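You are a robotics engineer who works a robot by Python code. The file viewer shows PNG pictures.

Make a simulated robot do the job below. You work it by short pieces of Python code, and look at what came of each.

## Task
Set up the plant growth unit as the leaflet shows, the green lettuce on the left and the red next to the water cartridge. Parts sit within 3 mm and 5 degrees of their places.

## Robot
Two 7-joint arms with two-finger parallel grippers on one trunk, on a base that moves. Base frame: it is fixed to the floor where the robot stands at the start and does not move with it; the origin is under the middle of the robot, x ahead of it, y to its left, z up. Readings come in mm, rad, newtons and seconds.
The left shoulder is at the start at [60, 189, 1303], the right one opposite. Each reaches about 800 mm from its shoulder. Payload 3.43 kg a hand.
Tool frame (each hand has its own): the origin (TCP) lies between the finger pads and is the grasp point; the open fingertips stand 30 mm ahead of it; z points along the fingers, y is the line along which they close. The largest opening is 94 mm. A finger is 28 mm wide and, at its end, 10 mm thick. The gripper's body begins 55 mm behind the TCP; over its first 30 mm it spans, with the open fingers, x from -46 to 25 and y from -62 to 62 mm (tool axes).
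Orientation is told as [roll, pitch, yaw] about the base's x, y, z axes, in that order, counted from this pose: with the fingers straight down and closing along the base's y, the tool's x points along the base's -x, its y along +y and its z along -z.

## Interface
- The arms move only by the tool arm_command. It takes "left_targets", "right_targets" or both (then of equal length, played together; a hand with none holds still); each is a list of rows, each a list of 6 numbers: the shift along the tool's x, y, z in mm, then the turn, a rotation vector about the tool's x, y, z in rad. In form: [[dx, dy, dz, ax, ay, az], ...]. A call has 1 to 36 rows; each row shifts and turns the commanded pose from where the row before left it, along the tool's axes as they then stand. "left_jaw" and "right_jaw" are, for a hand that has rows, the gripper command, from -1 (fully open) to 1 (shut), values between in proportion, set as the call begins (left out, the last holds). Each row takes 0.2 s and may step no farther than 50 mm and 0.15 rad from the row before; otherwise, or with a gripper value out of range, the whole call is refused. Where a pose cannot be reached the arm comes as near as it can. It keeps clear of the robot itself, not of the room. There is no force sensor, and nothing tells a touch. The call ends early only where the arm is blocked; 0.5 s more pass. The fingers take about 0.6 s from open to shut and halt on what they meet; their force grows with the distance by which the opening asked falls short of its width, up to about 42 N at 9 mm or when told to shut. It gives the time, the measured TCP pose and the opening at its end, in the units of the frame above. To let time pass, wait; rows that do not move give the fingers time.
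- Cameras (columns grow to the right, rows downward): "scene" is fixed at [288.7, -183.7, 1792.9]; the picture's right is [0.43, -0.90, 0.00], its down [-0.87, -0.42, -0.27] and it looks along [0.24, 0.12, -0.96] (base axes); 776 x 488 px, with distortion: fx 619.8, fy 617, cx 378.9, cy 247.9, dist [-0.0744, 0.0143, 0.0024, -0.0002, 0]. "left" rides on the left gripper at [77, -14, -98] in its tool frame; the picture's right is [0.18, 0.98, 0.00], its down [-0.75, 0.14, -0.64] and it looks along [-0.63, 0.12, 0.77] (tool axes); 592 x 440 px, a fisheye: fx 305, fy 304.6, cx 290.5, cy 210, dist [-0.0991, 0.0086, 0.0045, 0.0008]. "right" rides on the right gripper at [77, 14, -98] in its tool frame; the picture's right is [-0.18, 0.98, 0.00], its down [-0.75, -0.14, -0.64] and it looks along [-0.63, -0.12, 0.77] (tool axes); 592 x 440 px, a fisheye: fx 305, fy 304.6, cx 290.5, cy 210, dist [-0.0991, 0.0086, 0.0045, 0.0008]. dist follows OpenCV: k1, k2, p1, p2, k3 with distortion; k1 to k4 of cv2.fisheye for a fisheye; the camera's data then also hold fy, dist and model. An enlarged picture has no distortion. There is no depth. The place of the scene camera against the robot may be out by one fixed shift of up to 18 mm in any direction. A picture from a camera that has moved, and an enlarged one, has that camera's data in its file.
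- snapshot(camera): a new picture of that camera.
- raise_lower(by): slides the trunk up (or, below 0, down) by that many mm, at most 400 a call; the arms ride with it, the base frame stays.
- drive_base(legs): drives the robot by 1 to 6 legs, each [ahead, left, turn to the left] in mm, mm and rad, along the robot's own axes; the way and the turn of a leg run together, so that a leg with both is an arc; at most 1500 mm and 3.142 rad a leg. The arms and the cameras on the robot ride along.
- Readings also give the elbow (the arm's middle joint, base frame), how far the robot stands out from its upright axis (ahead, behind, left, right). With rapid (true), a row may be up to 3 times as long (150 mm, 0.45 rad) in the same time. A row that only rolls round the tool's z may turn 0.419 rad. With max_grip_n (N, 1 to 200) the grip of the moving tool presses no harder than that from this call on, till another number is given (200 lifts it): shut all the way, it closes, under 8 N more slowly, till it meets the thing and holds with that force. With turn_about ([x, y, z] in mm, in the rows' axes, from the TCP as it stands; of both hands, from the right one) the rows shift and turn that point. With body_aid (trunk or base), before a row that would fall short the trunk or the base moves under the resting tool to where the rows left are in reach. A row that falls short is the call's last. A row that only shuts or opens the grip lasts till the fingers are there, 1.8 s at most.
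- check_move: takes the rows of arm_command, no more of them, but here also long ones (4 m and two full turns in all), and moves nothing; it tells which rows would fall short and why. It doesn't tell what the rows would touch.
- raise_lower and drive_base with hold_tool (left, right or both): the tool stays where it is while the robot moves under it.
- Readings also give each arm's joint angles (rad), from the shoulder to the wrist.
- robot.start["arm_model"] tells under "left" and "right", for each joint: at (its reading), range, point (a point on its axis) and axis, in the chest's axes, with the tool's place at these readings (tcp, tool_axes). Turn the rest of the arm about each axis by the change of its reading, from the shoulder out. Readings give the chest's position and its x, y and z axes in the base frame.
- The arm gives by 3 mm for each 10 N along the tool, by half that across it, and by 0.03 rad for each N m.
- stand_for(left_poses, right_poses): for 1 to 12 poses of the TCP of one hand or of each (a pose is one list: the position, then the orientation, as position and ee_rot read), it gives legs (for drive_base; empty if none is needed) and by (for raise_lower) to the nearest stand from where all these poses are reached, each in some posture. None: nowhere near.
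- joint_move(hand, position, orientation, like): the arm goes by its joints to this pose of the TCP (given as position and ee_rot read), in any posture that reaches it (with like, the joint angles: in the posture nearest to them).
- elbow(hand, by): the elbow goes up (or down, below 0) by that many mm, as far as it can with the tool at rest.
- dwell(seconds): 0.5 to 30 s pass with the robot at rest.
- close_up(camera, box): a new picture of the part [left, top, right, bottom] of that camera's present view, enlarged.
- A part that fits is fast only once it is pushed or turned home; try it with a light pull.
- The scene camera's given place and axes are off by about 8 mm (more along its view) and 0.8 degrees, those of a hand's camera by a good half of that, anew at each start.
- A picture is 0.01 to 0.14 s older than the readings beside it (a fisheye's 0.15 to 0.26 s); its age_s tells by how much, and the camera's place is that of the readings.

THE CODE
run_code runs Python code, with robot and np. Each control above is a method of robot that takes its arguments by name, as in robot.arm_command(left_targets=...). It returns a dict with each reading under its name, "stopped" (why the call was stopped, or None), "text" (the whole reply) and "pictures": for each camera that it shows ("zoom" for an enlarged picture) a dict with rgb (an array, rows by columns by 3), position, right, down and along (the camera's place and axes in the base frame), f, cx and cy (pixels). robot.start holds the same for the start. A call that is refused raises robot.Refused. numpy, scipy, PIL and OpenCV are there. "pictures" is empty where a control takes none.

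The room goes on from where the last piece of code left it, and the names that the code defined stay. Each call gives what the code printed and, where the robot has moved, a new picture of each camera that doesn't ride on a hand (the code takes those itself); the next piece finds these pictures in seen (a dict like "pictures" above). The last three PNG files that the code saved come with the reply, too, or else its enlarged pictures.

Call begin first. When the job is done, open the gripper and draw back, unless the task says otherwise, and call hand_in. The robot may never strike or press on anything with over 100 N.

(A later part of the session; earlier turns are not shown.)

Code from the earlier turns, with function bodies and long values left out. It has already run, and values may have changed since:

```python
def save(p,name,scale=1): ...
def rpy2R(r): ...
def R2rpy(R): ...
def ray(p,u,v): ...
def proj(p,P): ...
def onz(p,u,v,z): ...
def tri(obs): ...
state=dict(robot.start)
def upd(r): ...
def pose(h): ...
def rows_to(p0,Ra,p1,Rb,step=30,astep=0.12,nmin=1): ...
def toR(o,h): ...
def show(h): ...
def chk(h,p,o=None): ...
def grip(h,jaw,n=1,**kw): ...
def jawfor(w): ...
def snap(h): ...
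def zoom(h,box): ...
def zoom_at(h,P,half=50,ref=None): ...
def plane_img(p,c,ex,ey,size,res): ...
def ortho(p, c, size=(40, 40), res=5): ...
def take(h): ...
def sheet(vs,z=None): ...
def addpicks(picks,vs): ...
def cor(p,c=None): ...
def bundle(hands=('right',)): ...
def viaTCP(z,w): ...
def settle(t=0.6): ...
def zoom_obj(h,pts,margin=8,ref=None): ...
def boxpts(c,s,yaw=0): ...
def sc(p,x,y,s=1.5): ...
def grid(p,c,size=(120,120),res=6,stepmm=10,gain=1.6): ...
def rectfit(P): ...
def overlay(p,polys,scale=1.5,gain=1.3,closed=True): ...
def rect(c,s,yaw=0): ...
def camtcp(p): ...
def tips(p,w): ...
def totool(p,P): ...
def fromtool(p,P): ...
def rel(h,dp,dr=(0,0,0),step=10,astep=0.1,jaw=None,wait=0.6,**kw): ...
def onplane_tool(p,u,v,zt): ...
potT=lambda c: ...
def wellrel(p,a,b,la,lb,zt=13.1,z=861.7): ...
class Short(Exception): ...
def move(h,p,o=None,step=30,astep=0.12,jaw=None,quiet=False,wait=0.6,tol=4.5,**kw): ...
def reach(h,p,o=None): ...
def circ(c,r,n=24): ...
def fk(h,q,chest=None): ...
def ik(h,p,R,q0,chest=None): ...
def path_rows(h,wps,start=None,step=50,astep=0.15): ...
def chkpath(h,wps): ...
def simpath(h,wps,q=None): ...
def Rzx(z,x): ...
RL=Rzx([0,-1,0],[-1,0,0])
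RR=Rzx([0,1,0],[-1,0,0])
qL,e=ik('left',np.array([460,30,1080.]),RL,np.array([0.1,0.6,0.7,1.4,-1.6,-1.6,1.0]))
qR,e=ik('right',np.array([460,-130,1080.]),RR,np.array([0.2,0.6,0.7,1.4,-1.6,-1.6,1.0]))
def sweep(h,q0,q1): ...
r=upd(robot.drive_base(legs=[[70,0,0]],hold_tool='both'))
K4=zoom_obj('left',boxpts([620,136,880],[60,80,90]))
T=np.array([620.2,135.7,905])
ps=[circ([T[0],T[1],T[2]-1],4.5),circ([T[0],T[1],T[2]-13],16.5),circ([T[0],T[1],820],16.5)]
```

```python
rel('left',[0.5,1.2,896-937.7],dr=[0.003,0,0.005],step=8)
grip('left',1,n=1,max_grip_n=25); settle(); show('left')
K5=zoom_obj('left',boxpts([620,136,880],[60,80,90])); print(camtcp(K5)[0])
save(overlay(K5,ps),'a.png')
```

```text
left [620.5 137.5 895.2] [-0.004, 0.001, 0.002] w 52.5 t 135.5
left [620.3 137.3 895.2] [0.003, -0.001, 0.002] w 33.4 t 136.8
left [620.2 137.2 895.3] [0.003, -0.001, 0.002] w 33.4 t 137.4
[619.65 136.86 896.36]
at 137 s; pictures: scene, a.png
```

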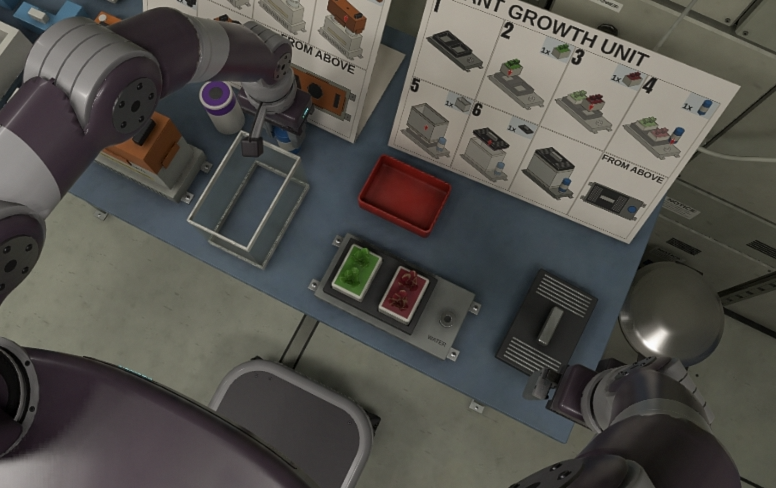

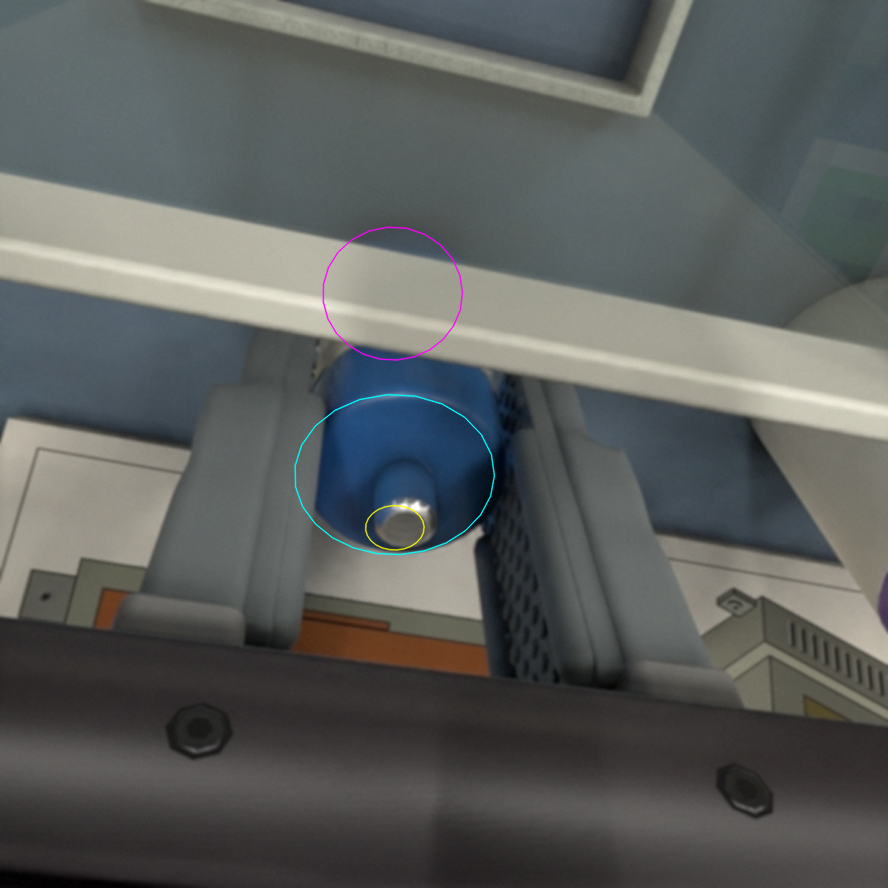

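```python
rel('left',[0,0,30],step=10,wait=0)
move('left',[620,137,1060],step=25,wait=0)
move('left',[490,140,1100],[0,0,0],step=25)
qL,e=ik('left',np.array([480,50,1110.]),RL,qL); print(qL,e)
qR,e=ik('right',np.array([480,-140,1110.]),RR,qR); print(qR,e)
sweep('left',np.array(state['left_joint angles']),qL); print(); sweep('right',np.array(state['right_joint angles']),qR)
print(R2rpy(RL),R2rpy(RR))
save(snap('left'),'a.png')
```

```text
left [620.3 136.6 926.9] [0.003, -0.001, 0.002] w 33.4 t 138.3
left [ 619.2  138.5 1059.6] [0.003, -0.001, 0.002] w 33.4 t 140.0
left [ 490.4  138.6 1099.8] [0.003, -0.001, 0.002] w 33.4 t 142.4
[ 0.19  0.7   0.67  1.56 -1.76 -1.61  1.78] 0.0005467895143769852
[ 0.41  0.75  0.62  1.47 -1.97 -1.69  1.84] 0.0005683441082892343
[ 489.21  137.54 1096.41] [ 0.  0. -1.] cam [ 412.14  137.25 1194.36] wrist [ 489.08  137.28 1301.41]
[ 562.17  166.13 1076.12] [ 0.31  0.05 -0.95] cam [ 458.4   157.67 1144.63] wrist [ 497.67  156.53 1270.47]
[ 615.71  159.86 1068.78] [ 0.55 -0.08 -0.83] cam [ 497.39  161.65 1107.87] wrist [ 502.34  176.66 1238.74]
[ 635.2   125.86 1067.07] [ 0.65 -0.35 -0.68] cam [ 513.82  147.98 1084.7 ] wrist [ 502.92  197.13 1206.53]
[ 613.55   82.31 1070.49] [ 0.56 -0.66 -0.51] cam [ 498.05  128.74 1076.58] wrist [ 499.35  217.39 1174.12]
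[ 555.96   51.15 1083.51] [ 0.31 -0.91 -0.28] cam [ 454.55  123.57 1085.62] wrist [ 491.66  236.86 1141.84]
[ 480.   50. 1110.] [-0. -1. -0.] cam [ 403.  148. 1110.] wrist [ 479.95  255.   1109.98]

[ 398.67 -380.04 1056.34] [ 0.  0. -1.] cam [ 321.37 -380.09 1154.1 ] wrist [ 398.04 -380.71 1261.34]
[ 468.29 -423.07 1046.31] [ 0.26 -0.21 -0.94] cam [ 369.1  -399.75 1118.09] wrist [ 415.92 -379.3  1239.61]
[ 547.64 -411.64 1050.48] [ 0.56 -0.17 -0.81] cam [ 429.44 -393.65 1085.66] wrist [ 432.47 -375.94 1216.26]
[ 602.9  -347.86 1059.84] [ 0.76  0.11 -0.64] cam [ 478.42 -351.7  1064.74] wrist [ 447.4  -370.72 1191.45]
[ 608.27 -257.35 1071.24] [ 0.72  0.52 -0.46] cam [ 487.92 -288.07 1060.95] wrist [ 460.45 -363.73 1165.36]
[ 560.1  -177.58 1086.8 ] [ 0.43  0.87 -0.25] cam [ 452.52 -239.77 1077.17] wrist [ 471.38 -355.1  1138.17]
[ 480. -140. 1110.] [-0.  1.  0.] cam [ 403. -238. 1110.] wrist [ 479.98 -345.   1110.09]
[-1.57  0.    0.  ] [1.57 0.   0.  ]
at 142 s; pictures: scene, a.png
```

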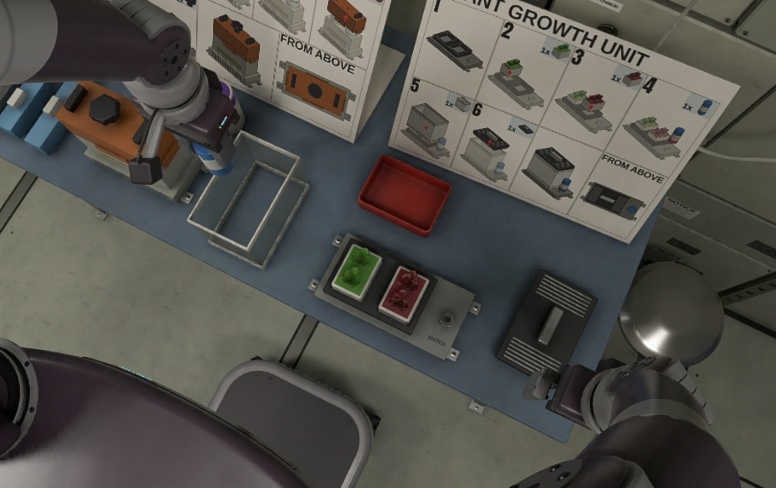

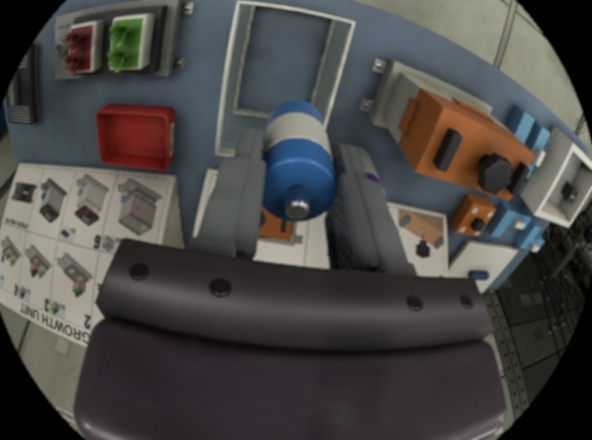

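```python
r=upd(robot.joint_move(hand='right',position=[480,-160,1110],orientation=[np.pi/2,0,0],like=[float(x) for x in qR])); settle(); show('right'); print(state['right_joint angles'])
r=upd(robot.joint_move(hand='left',position=[480,50,1110],orientation=[-np.pi/2,0,0],like=[float(x) for x in qL])); settle(); show('left'); print(state['left_joint angles'])
pL,RLm=pose('left')
cb=pL+RLm@[0,0,76]
Z1=zoom_obj('right',boxpts(pL+RLm@[0,0,35],[60,110,60])); Z2=zoom_obj('left',boxpts(pL+RLm@[0,0,35],[60,110,60]))
save(np.hstack([Z1['rgb'],Z2['rgb']]),'a.png'); save(zoom_obj('scene',boxpts([480,-20,1110],[120,260,60])),'b.png')
```

```text
right [ 480.2 -160.6 1108.6] [1.571, 0.0, -0.003] w 93.6 t 146.1
[0.466, 0.831, 0.513, 1.508, -2.021, -1.7, 1.827]
Traceback (most recent call last):
  File "code41", line 3, in <module>
    r=upd(robot.joint_move(hand='left',position=[480,50,1110],orientation=[-np.pi/2,0,0],like=[float(x) for x in qL])); settle(); show('left'); print(state['left_joint angles'])
          ~~~~~~~~~~~~~~~~^^^^^^^^^^^^^^^^^^^^^^^^^^^^^^^^^^^^^^^^^^^^^^^^^^^^^^^^^^^^^^^^^^^^^^^^^^^^^^^^^^^^^^^^^^^
Refused: it found no way there; nothing moved
at 146 s; pictures: scene
```

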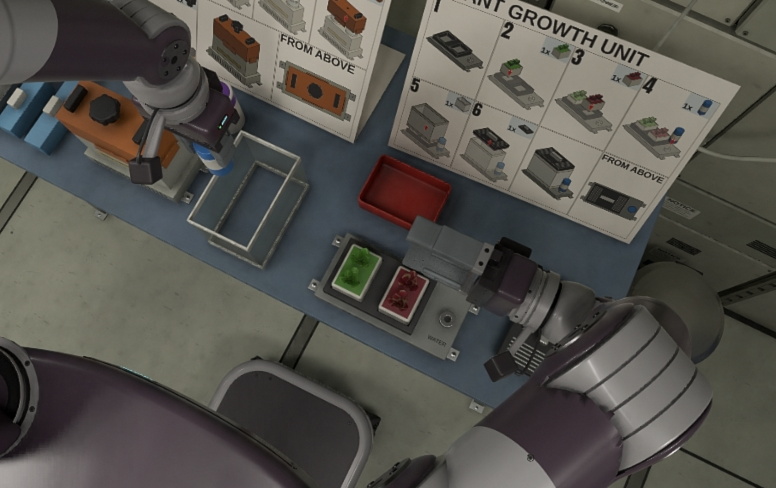

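```python
def joint_wps(h,q0,q1,n=24):
    return [fk(h,q0+(q1-q0)*s)[:2] for s in np.linspace(0,1,n+1)[1:]]
qL,e=ik('left',np.array([480,80,1110.]),RL,qL); print(qL,e)
wps=joint_wps('left',np.array(state['left_joint angles']),qL,28)
rows=path_rows('left',wps); print(len(rows))
print(robot.check_move(left_targets=rows)['text'])
```

```text
[ 0.27  0.71  0.66  1.54 -1.84 -1.63  1.8 ] 0.00014073982067299882
28
every row is in reach
at 146 s; pictures: scene
```

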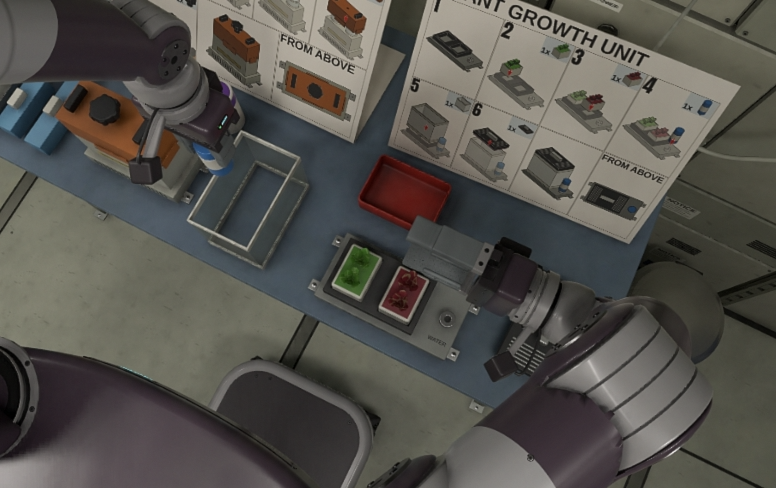

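```python
r=upd(robot.arm_command(left_targets=rows)); settle(); show('left'); print(state['left_joint angles'], state['chest position'])
pL,RLm=pose('left')
Z1=zoom_obj('right',boxpts(pL+RLm@[0,0,35],[60,110,60])); Z2=zoom_obj('left',boxpts(pL+RLm@[0,0,35],[60,110,60]))
save(np.hstack([Z1['rgb'],Z2['rgb']]),'a.png'); save(zoom_obj('scene',boxpts([480,-20,1110],[120,260,60])),'b.png')
```

```text
left [ 481.6   79.1 1108.8] [-1.576, 0.004, -0.002] w 33.4 t 153.3
[0.267, 0.969, 0.194, 1.836, -1.834, -1.614, 1.707] [73.0, -1.0, 1251.0]
at 153 s; pictures: scene, a.png, b.png
```

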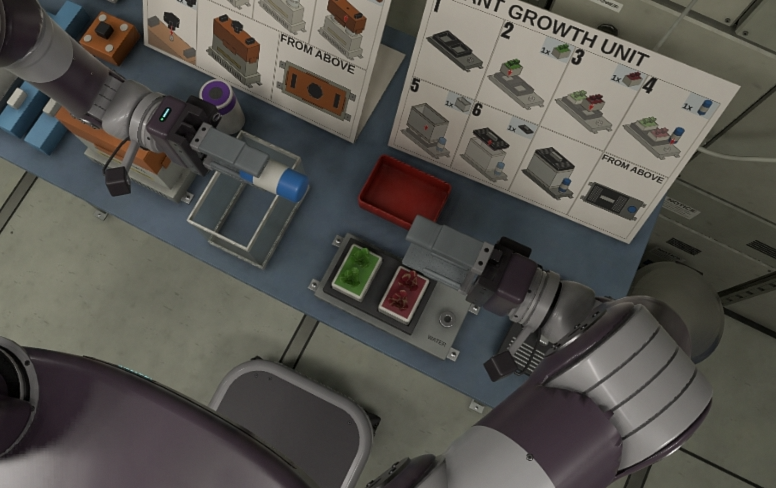

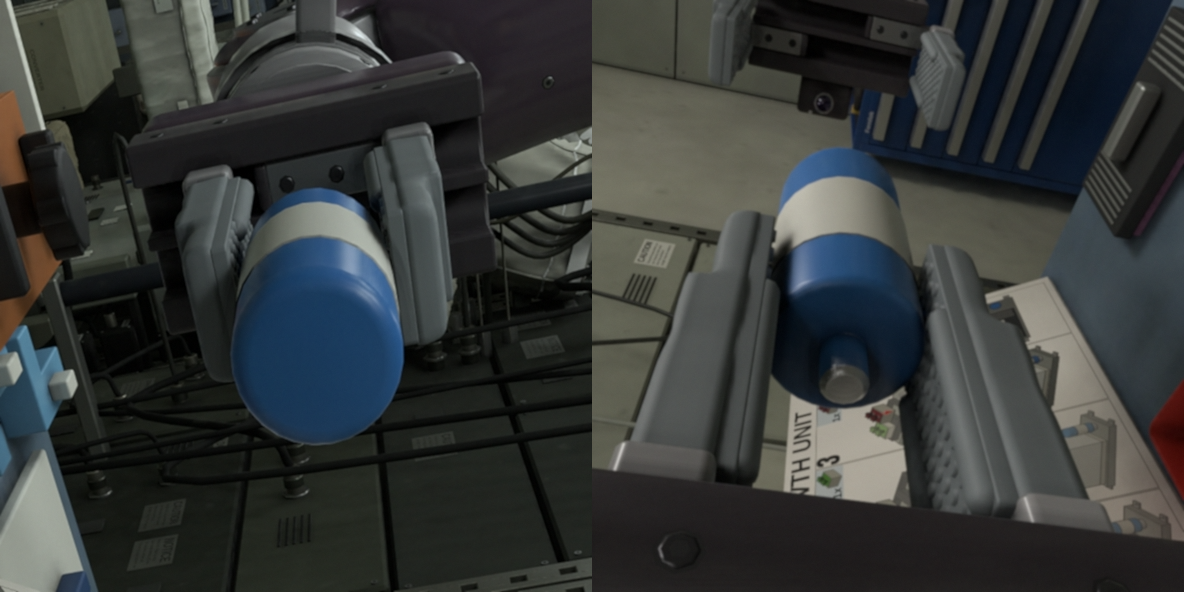

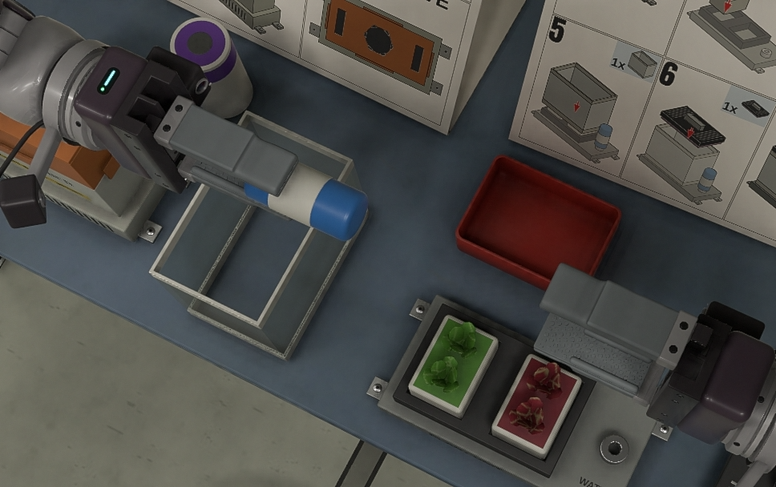

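```python
def circ3(c,ax,r,n=24):
    ax=np.array(ax,float); ax/=np.linalg.norm(ax); u=np.cross(ax,[1,0.1,0.2]); u/=np.linalg.norm(u); v=np.cross(ax,u)
    a=np.linspace(0,2*np.pi,n,endpoint=False); return np.array(c)+r*(np.cos(a)[:,None]*u+np.sin(a)[:,None]*v)
tl=camtcp(Z2)[0]; print(tl)
assert reach('right',[481,8,1109],RR)
move('right',[481,-40,1109],RR,jaw=jawfor(56),step=25)
pL,RLm=pose('left')
Z1=zoom_obj('right',boxpts(pL+RLm@[0,0,45],[60,90,60])); Z2=zoom_obj('left',boxpts(pL+RLm@[0,0,45],[60,110,60]))
def cartL(p):
    t,R=camtcp(p); return [circ3(t+R@[-0.4,0,z],R[:,2],r) for z,r in((-8.5,4.5),(4.5,16.7),(74.5,16.7))]
print(camtcp(Z1)[0],camtcp(Z2)[0])
save(overlay(Z1,cartL(Z2)+tips(Z1,56)),'a.png'); save(overlay(Z2,cartL(Z2)+tips(Z1,56)),'b.png')
```

```text
[ 481.11   78.63 1109.85]
right [ 482.4  -40.  1109.7] [1.567, 0.002, 0.007] w 60.5 t 155.9
[ 481.56  -38.36 1111.33] [ 481.39   78.73 1110.33]
at 156 s; pictures: scene, a.png, b.png
```

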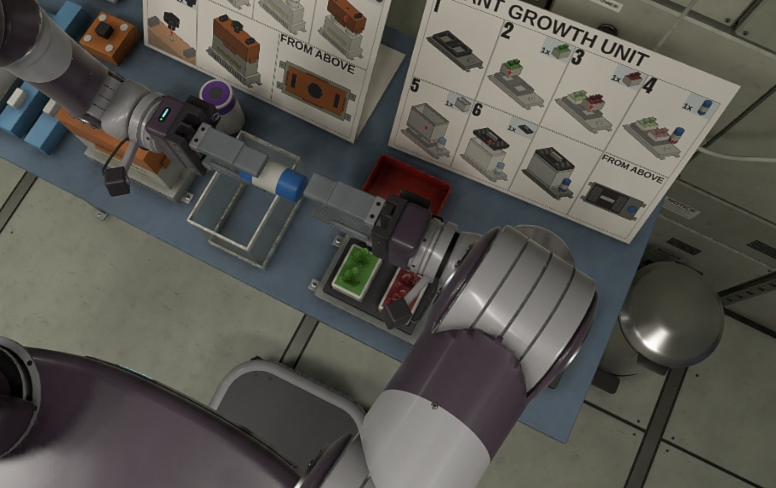

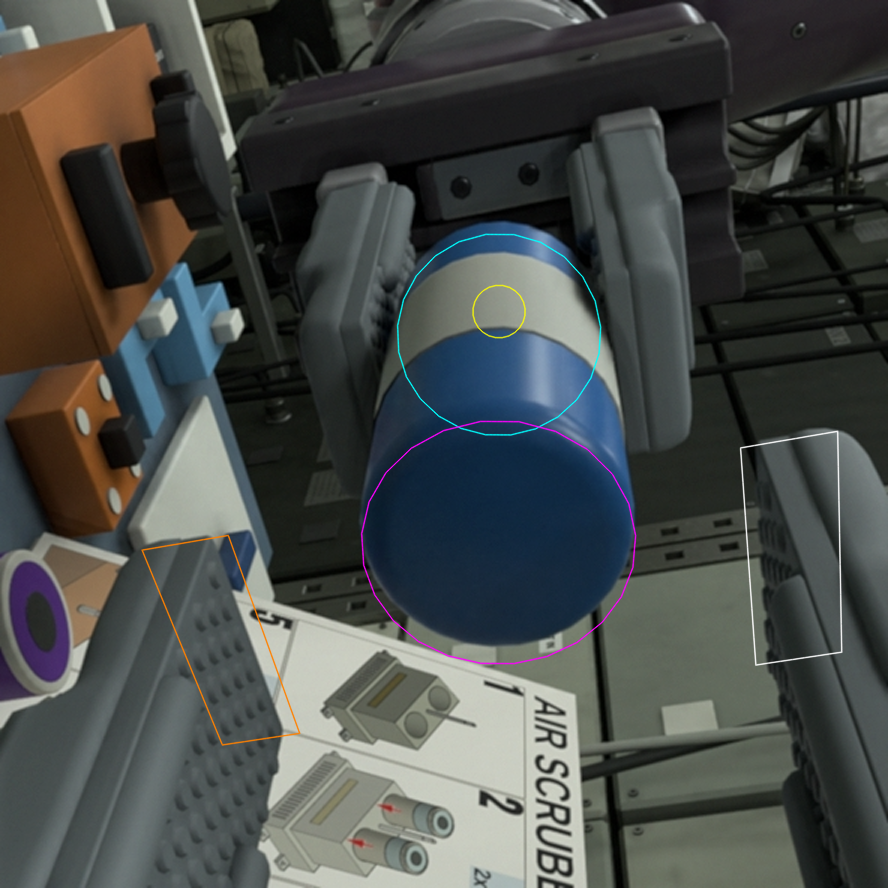

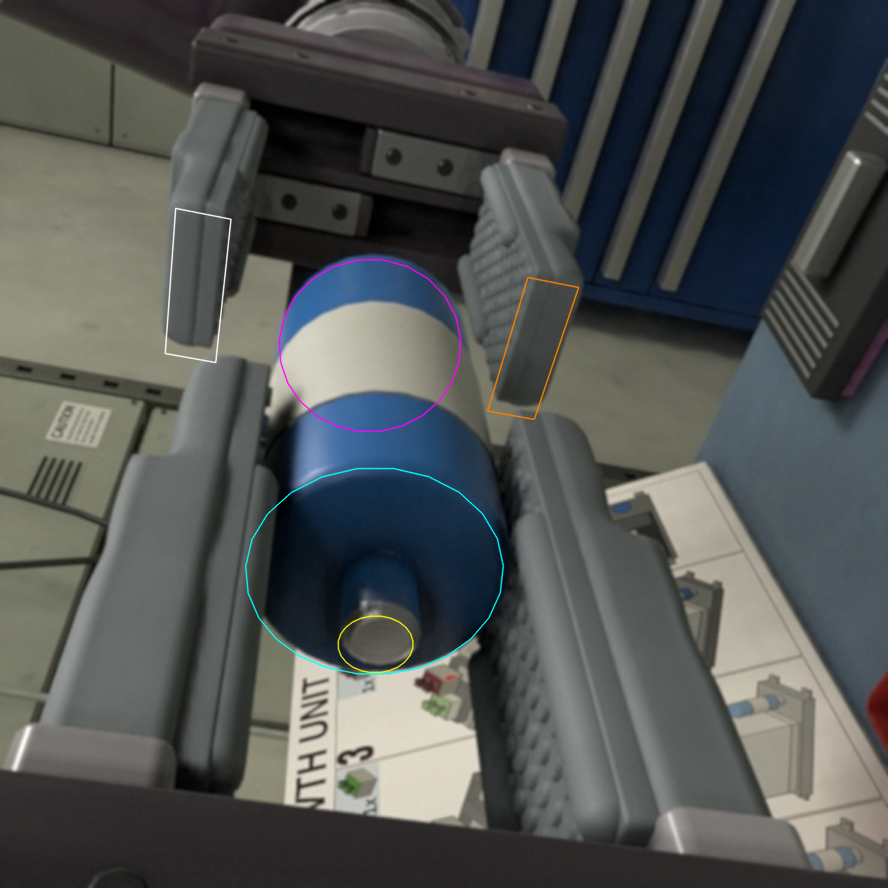

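```python
rel('right',[-0.7,48,0],dr=[0,0,-0.008],step=10)
Z1=zoom_obj('right',boxpts(pL+RLm@[0,0,45],[60,90,60])); Z2=zoom_obj('left',boxpts(pL+RLm@[0,0,45],[60,110,60]))
print(camtcp(Z1)[0],camtcp(Z2)[0])
def cartR(p,dx=0,z0=-3.5):
    t,R=camtcp(p); return [circ3(t+R@[dx,0,z0+z],R[:,2],r) for z,r in((1.5,16.7),(71,16.7),(84,4.5))]
save(overlay(Z1,cartR(Z1)),'a.png'); save(zoom_obj('scene',boxpts([480,40,1110],[90,140,50])),'b.png')
```

```text
right [ 480.3    7.5 1109.4] [1.567, 0.0, -0.002] w 56.7 t 158.3
[ 481.72    6.52 1109.42] [ 481.41   78.91 1110.33]
at 158 s; pictures: scene, a.png, b.png
```

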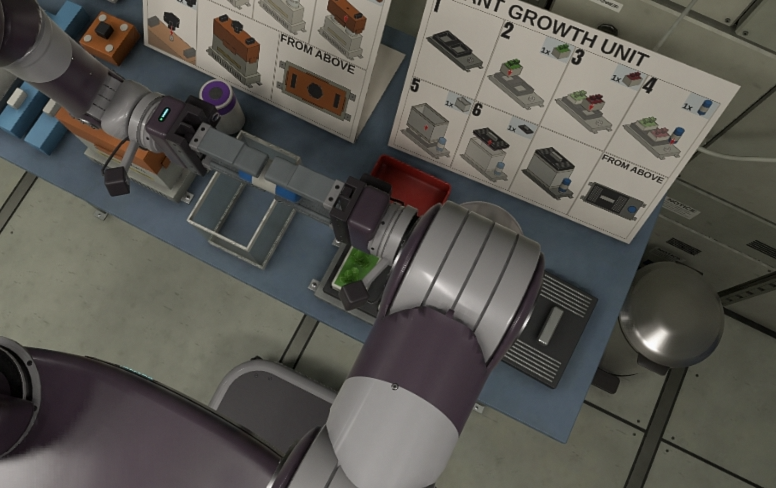

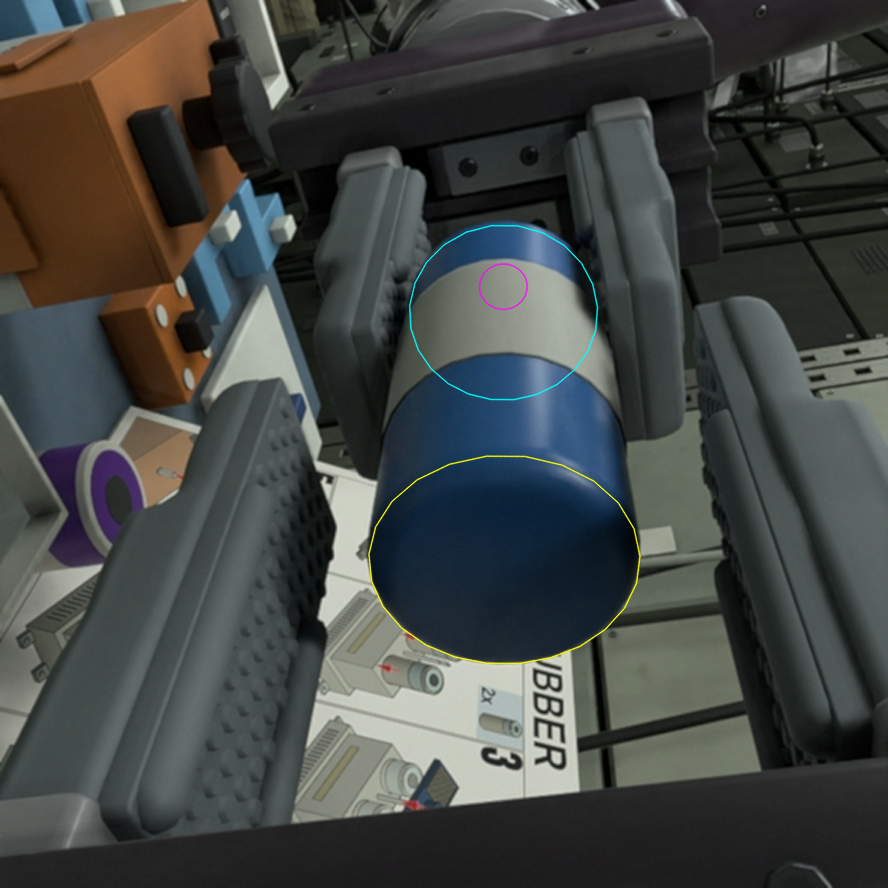

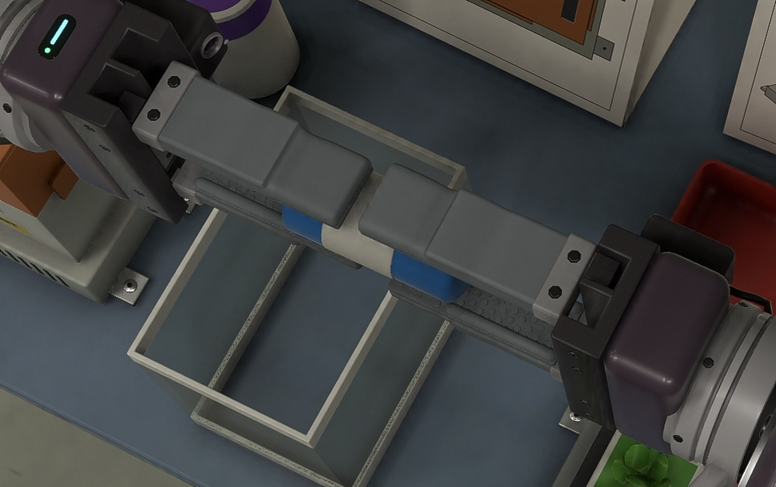

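```python
grip('right',1,n=1,max_grip_n=35); settle(); show('right'); show('left')
assert 30<state['right_gripper_width']<36
grip('left',jawfor(60),n=5); settle()
rel('left',[0,45,0],step=12)
Z1=zoom_obj('right',boxpts([481,50,1110],[60,90,60])); Z2=zoom_obj('left',boxpts([481,50,1110],[60,100,60]))
print(camtcp(Z1)[0],camtcp(Z2)[0]); show('right')
save(overlay(Z1,cartR(Z1)),'a.png'); save(overlay(Z2,cartR(Z1)),'b.png')
```

```text
right [ 481.9    8.6 1110.8] [1.567, 0.0, -0.002] w 33.4 t 159.3
right [ 481.9    8.7 1110.8] [1.567, 0.0, -0.002] w 33.4 t 159.9
left [ 481.1   79.  1109.4] [-1.579, 0.002, -0.001] w 33.4 t 159.9
left [ 481.3   79.  1109. ] [-1.579, 0.003, -0.001] w 59.3 t 161.3
left [ 482.6  123.3 1109.2] [-1.579, 0.003, -0.001] w 59.3 t 164.4
[ 482.37    8.97 1110.4 ] [ 482.2   123.91 1110.16]
right [ 482.     8.9 1110.9] [1.567, 0.0, -0.002] w 33.4 t 164.4
at 164 s; pictures: scene, a.png, b.png
```

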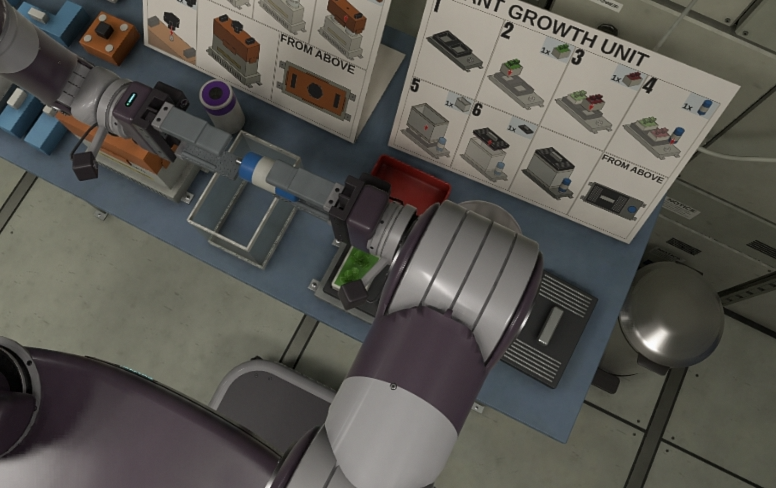

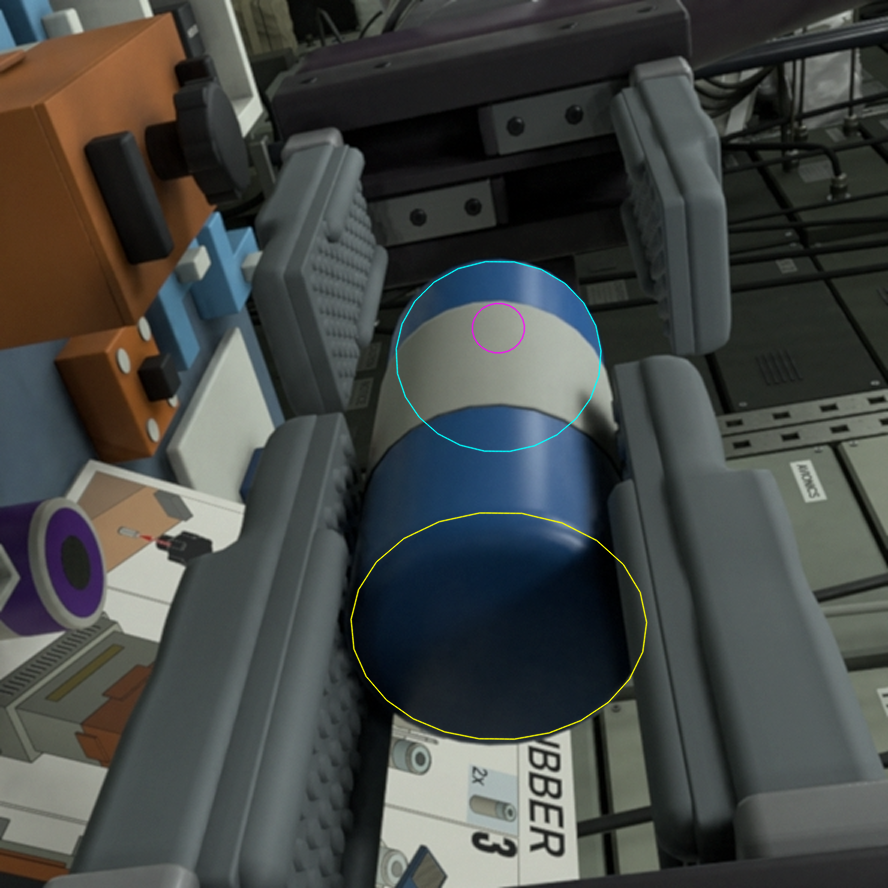

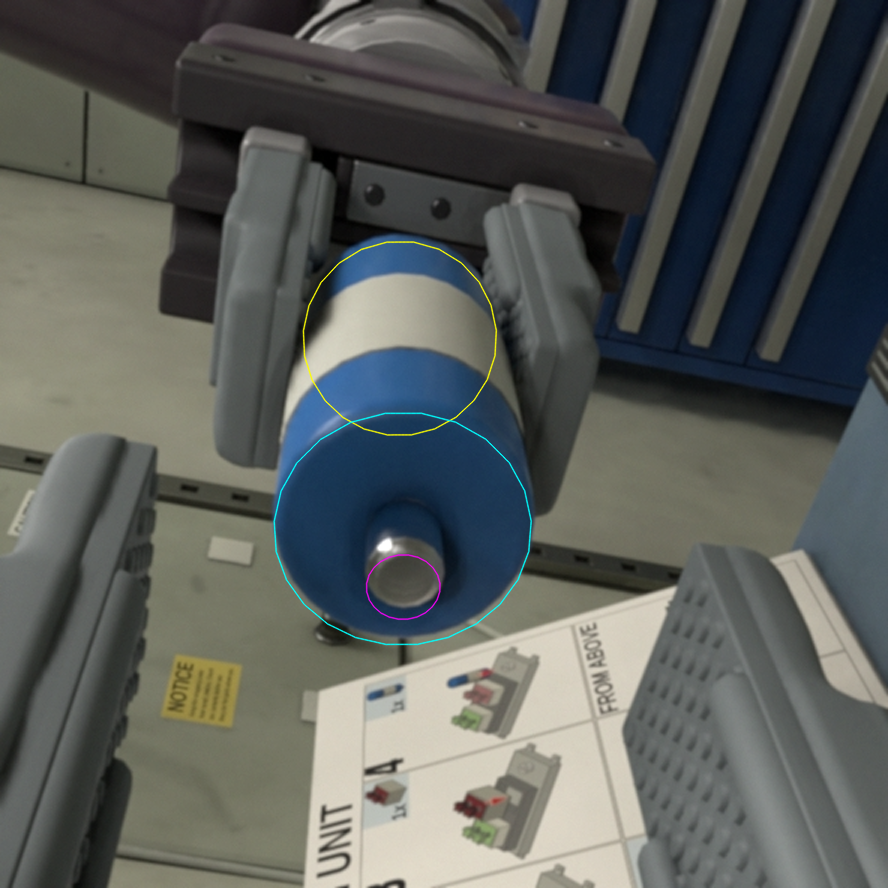

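```python
move('right',[480,-150,1110],RR,step=25)
qR0,e=ik('right',np.array([465,-260,1090.]),rpy2R([0,0,0]),np.array([0.2,0.4,0.4,1.8,0,0.5,-0.2])); print(qR0,e)
sweep('right',np.array(state['right_joint angles']),qR0)
rows=path_rows('right',joint_wps('right',np.array(state['right_joint angles']),qR0,28))
t=robot.check_move(right_targets=rows)['text']; print(t)
```

```text
right [ 476.7 -149.6 1108.4] [1.575, 0.005, -0.003] w 33.4 t 167.4
[ 0.21  0.26  0.38  1.91  0.    0.58 -0.21] 0.00021064681689874728
[ 475.25 -150.46 1105.87] [0.01 1.   0.  ] cam [ 397.66 -247.99 1105.98] wrist [ 474.   -355.45 1105.59]
[ 559.29 -160.68 1083.74] [ 0.38  0.88 -0.27] cam [ 454.22 -227.61 1079.94] wrist [ 481.51 -341.92 1139.64]
[ 619.03 -207.08 1074.01] [ 0.65  0.58 -0.48] cam [ 500.36 -245.03 1070.87] wrist [ 485.43 -326.87 1173.14]
[ 633.97 -265.65 1071.53] [ 0.72  0.22 -0.65] cam [ 510.23 -277.56 1080.52] wrist [ 485.69 -310.72 1205.73]
[ 601.94 -306.6  1071.12] [ 0.58 -0.06 -0.81] cam [ 482.47 -297.08 1105.31] wrist [ 482.31 -293.91 1237.11]
[ 537.91 -306.85 1074.05] [ 0.31 -0.15 -0.94] cam [ 434.96 -289.43 1142.1 ] wrist [ 475.36 -276.86 1266.96]
[ 465. -260. 1090.] [-0. -0. -1.] cam [ 388. -260. 1188.] wrist [ 465.01 -259.99 1295.  ]
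every row is in reach
at 167 s; pictures: scene
```

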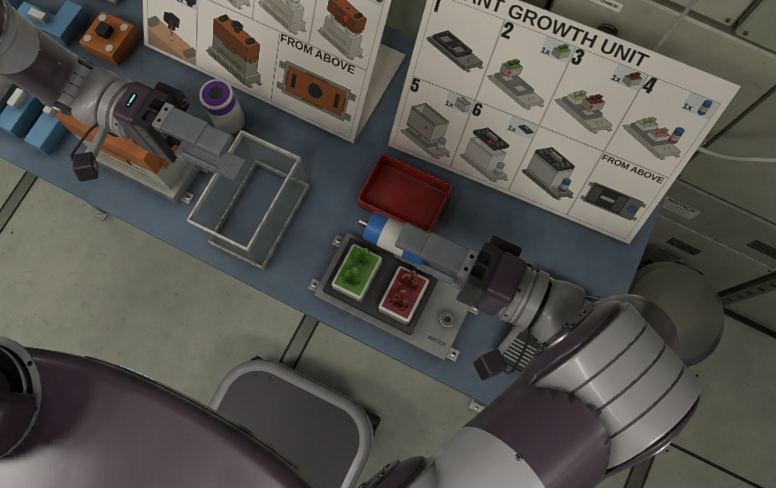

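```python
r=upd(robot.arm_command(right_targets=rows)); settle(); show('right'); print(state['right_joint angles'])
HOLE=np.array([465.45,-213.55,851.4])
move('right',[HOLE[0],HOLE[1],1040],[0,0,0],step=25)
move('right',[HOLE[0],HOLE[1],982],[0,0,0],step=15)
Z1=zoom_obj('right',boxpts([455,-213,885],[60,70,80])); print(camtcp(Z1)[0])
Z2=zoom_obj('left',boxpts([465,-213,915],[40,40,140]))
save(overlay(Z1,cartR(Z1)+[circ(HOLE,5.3),circ(HOLE,12)]),'a.png'); save(overlay(Z2,cartR(Z1)+[circ(HOLE,5.3),circ(HOLE,12)]),'b.png')
```

```text
right [ 466.4 -261.6 1090.5] [0.002, -0.001, 0.0] w 33.4 t 174.6
[0.216, 0.557, -0.162, 2.225, 0.007, 0.518, -0.223]
right [ 465.4 -213.1 1041. ] [-0.003, -0.001, 0.003] w 33.4 t 176.4
right [ 465.4 -214.1  980.8] [-0.003, -0.001, 0.003] w 33.4 t 178.1
[ 465.81 -214.37  980.44]
at 178 s; pictures: scene, a.png, b.png
```

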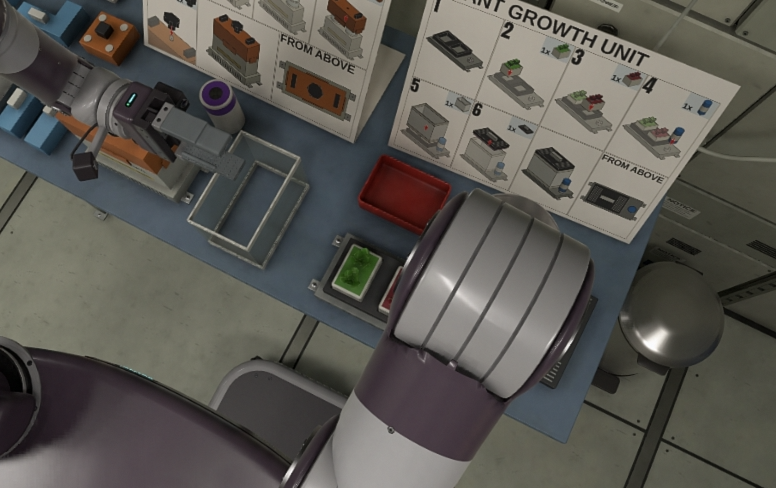

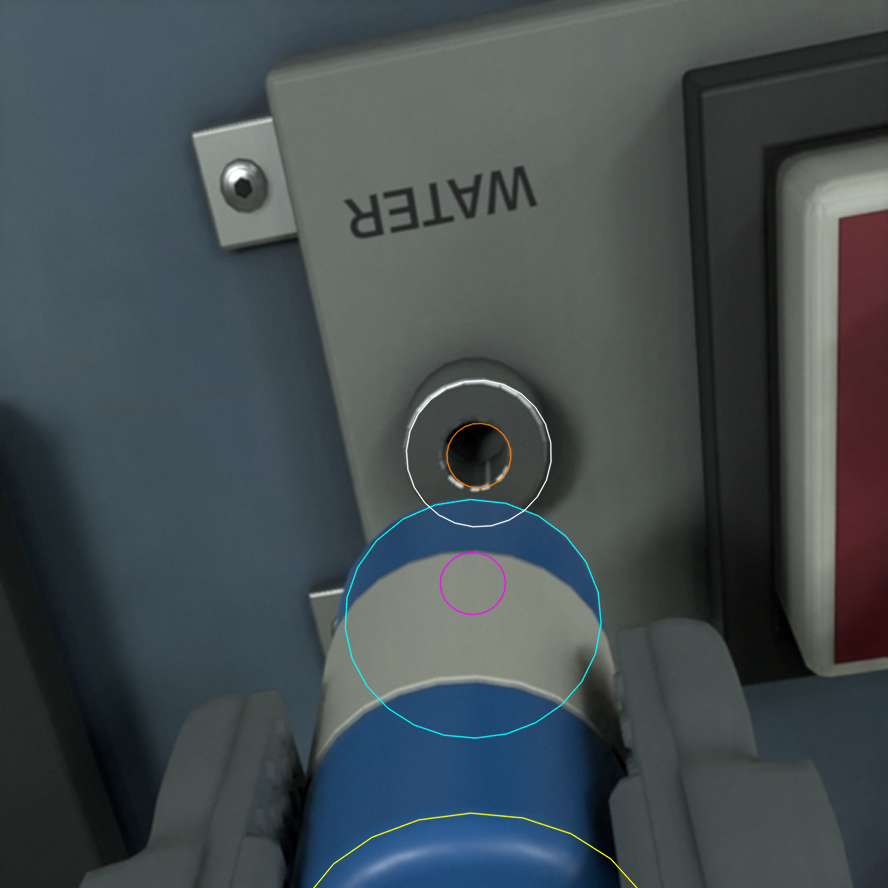

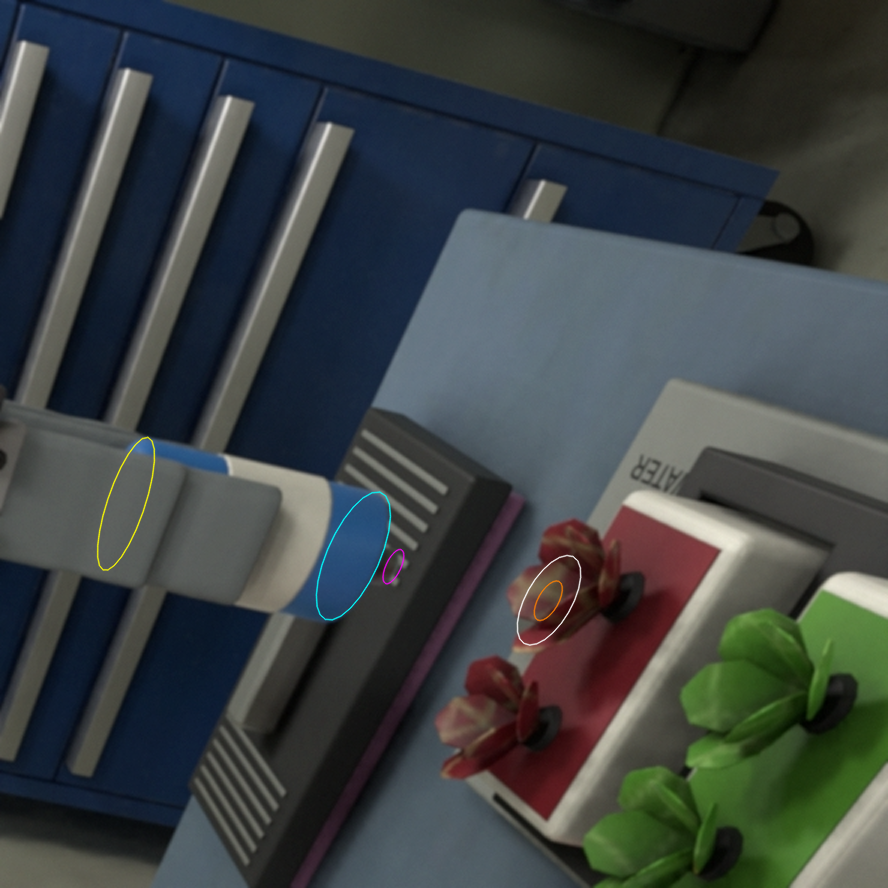

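```python
h1=onz(*sc(Z1,476,454),851.4); s1=onz(*sc(Z1,243,187),824.5); t,R=camtcp(Z1); print(h1,s1,t+R@[0,0,80.5]); dHS=h1-s1
d=h1-(t+R@[0,0,80.5])
rel('right',[d[0],d[1],938-980.6],step=10)
Z3=zoom_obj('right',boxpts([450,-220,860],[70,70,40])); t,R=camtcp(Z3); print(t,t+R@[0,0,80.5])
save(overlay(Z3,cartR(Z3)+[circ(h1,5.3),circ(h1,12),[s1]]),'a.png')
```

```text
[ 465.11 -213.88  851.4 ] [ 424.41 -245.41  824.5 ] [ 465.89 -214.61  899.94]
right [ 464.  -212.2  938.1] [-0.003, -0.001, 0.001] w 33.4 t 180.1
[ 464.31 -213.04  937.51] [ 464.39 -213.28  857.02]
at 180 s; pictures: scene, a.png
```

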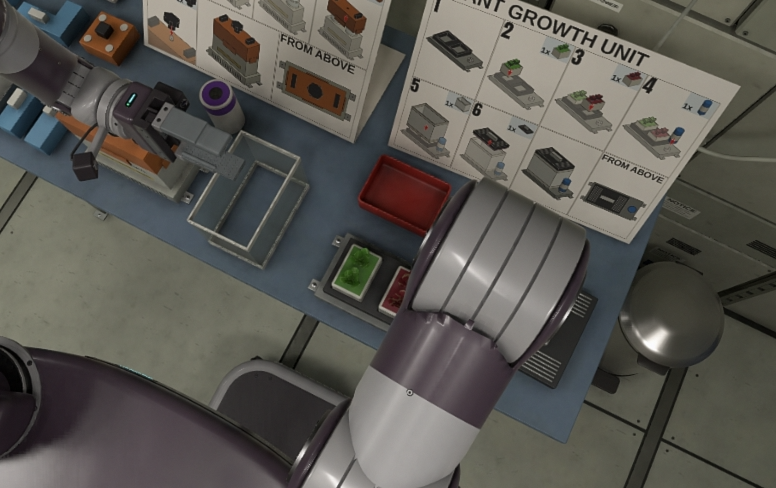

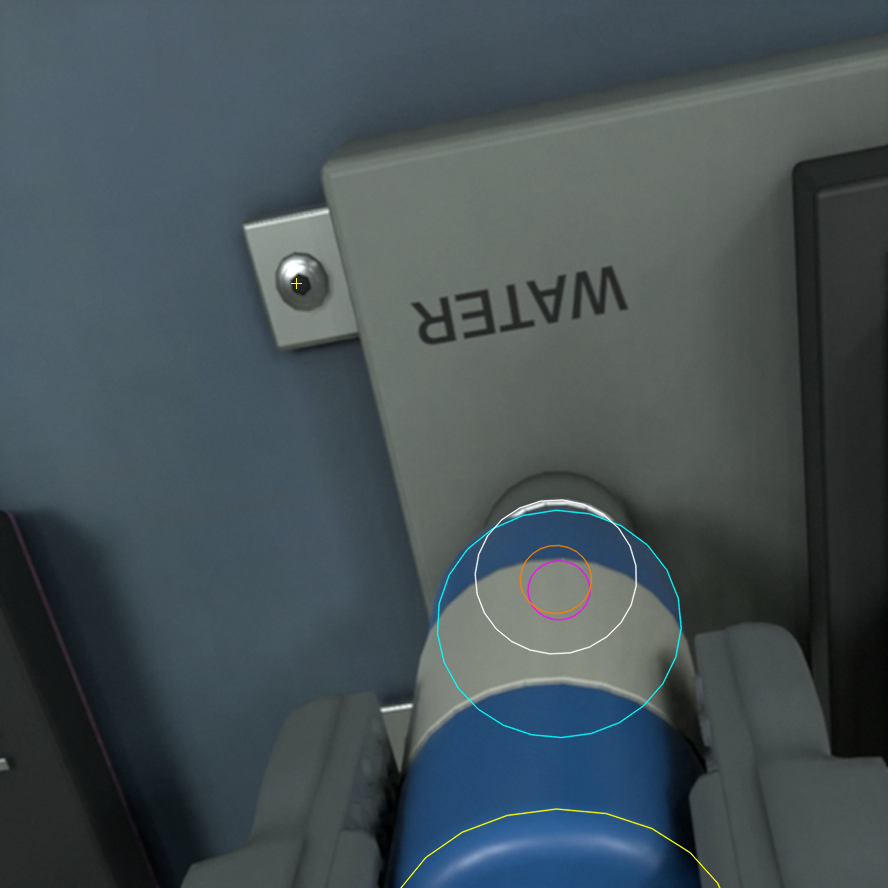

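```python
s2=onz(*sc(Z3,301,285),824.5); d=s2+dHS-(t+R@[0,0,80.5]); print(d)
rel('right',[d[0],d[1],-3],step=3)
Z4=zoom_obj('right',boxpts([450,-220,860],[70,70,40])); t,R=camtcp(Z4); print(t,t+R@[0,0,80.5])
save(overlay(Z4,cartR(Z4)+[circ(h1,5.3),circ(h1,12),[s1]]),'a.png')
rel('right',[0,0,-7],step=2)
Z5=zoom_obj('right',boxpts([450,-220,870],[70,70,70])); t,R=camtcp(Z5); print(t,t+R@[0,0,80.5])
save(overlay(Z5,cartR(Z5)+[circ(h1,5.3),circ(h1,12),[s1]]),'b.png')
```

```text
[ 1.07  0.09 -5.62]
right [ 465.1 -212.9  933.5] [-0.003, -0.001, 0.001] w 33.4 t 181.4
[ 465.48 -212.91  934.26] [ 465.56 -213.15  853.77]
right [ 466.  -211.4  928.1] [-0.006, 0.001, 0.001] w 33.4 t 183.6
[ 465.56 -211.86  928.63] [ 465.48 -212.34  848.13]
at 184 s; pictures: scene, a.png, b.png
```

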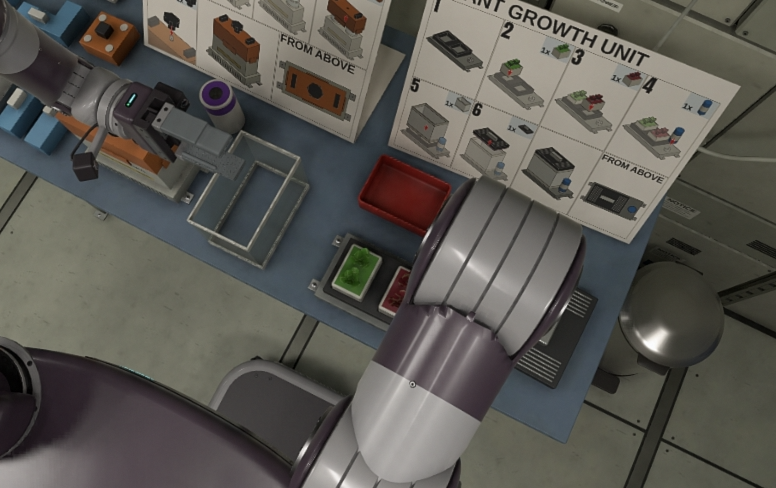

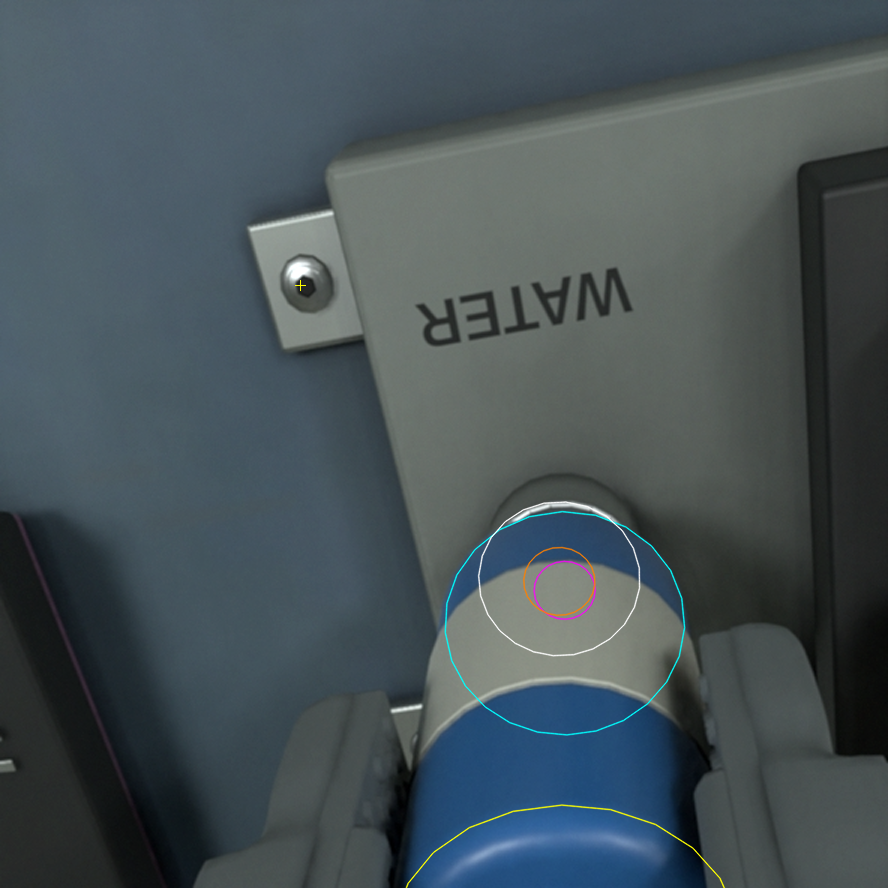

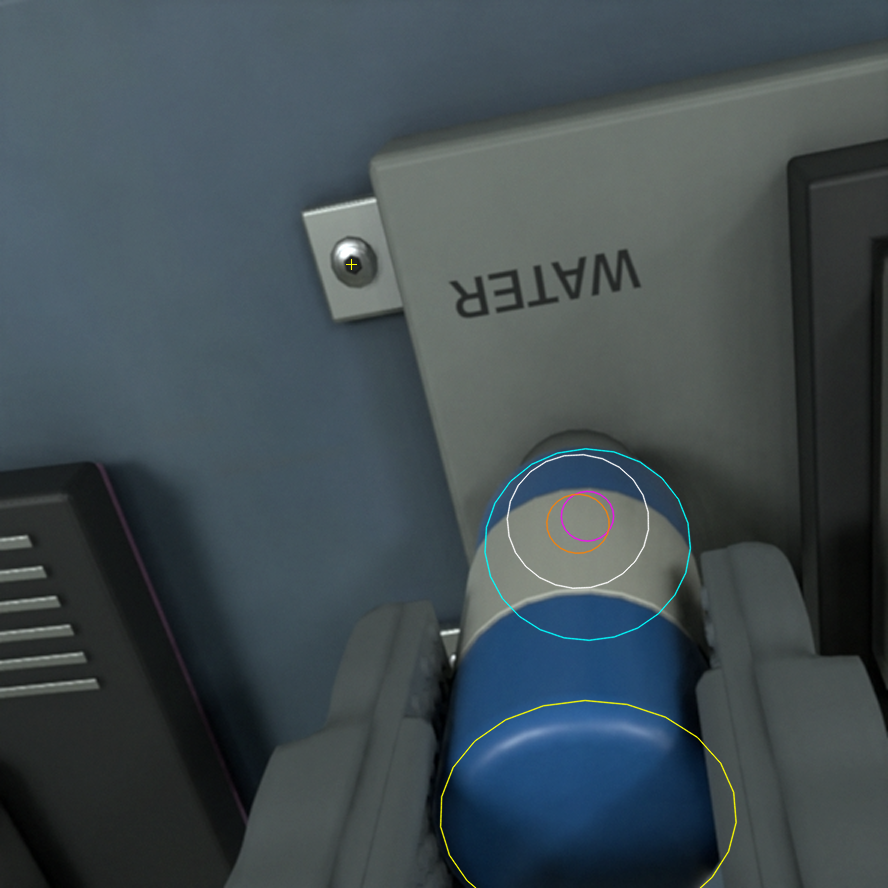

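```python
def ins(dp,name,step=2):
    rel('right',dp,step=step,tol=8)
    Z=zoom_obj('right',boxpts([450,-220,870],[70,70,70])); t,R=camtcp(Z); print(t,t+R@[0,0,80.5],state['right_joint angles'])
    save(overlay(Z,cartR(Z)+[circ(h1,5.3),circ(h1,12),[s1]]),name); return Z
Z6=ins([0,-1.0,-1],'a.png')
Z7=ins([0,0,-4],'b.png')
```

```text
right [ 465.  -213.8  925.9] [-0.001, -0.001, 0.0] w 33.4 t 184.7
[ 465.75 -212.67  926.12] [ 465.83 -212.75  845.62] [0.068, 0.939, 0.038, 2.089, -0.021, 0.072, -0.051]
right [ 465.4 -212.8  923.9] [-0.001, -0.001, 0.0] w 33.4 t 186.0
[ 465.7  -212.5   923.44] [ 465.78 -212.58  842.94] [0.07, 0.949, 0.042, 2.082, -0.016, 0.066, -0.058]
at 186 s; pictures: scene, a.png, b.png
```

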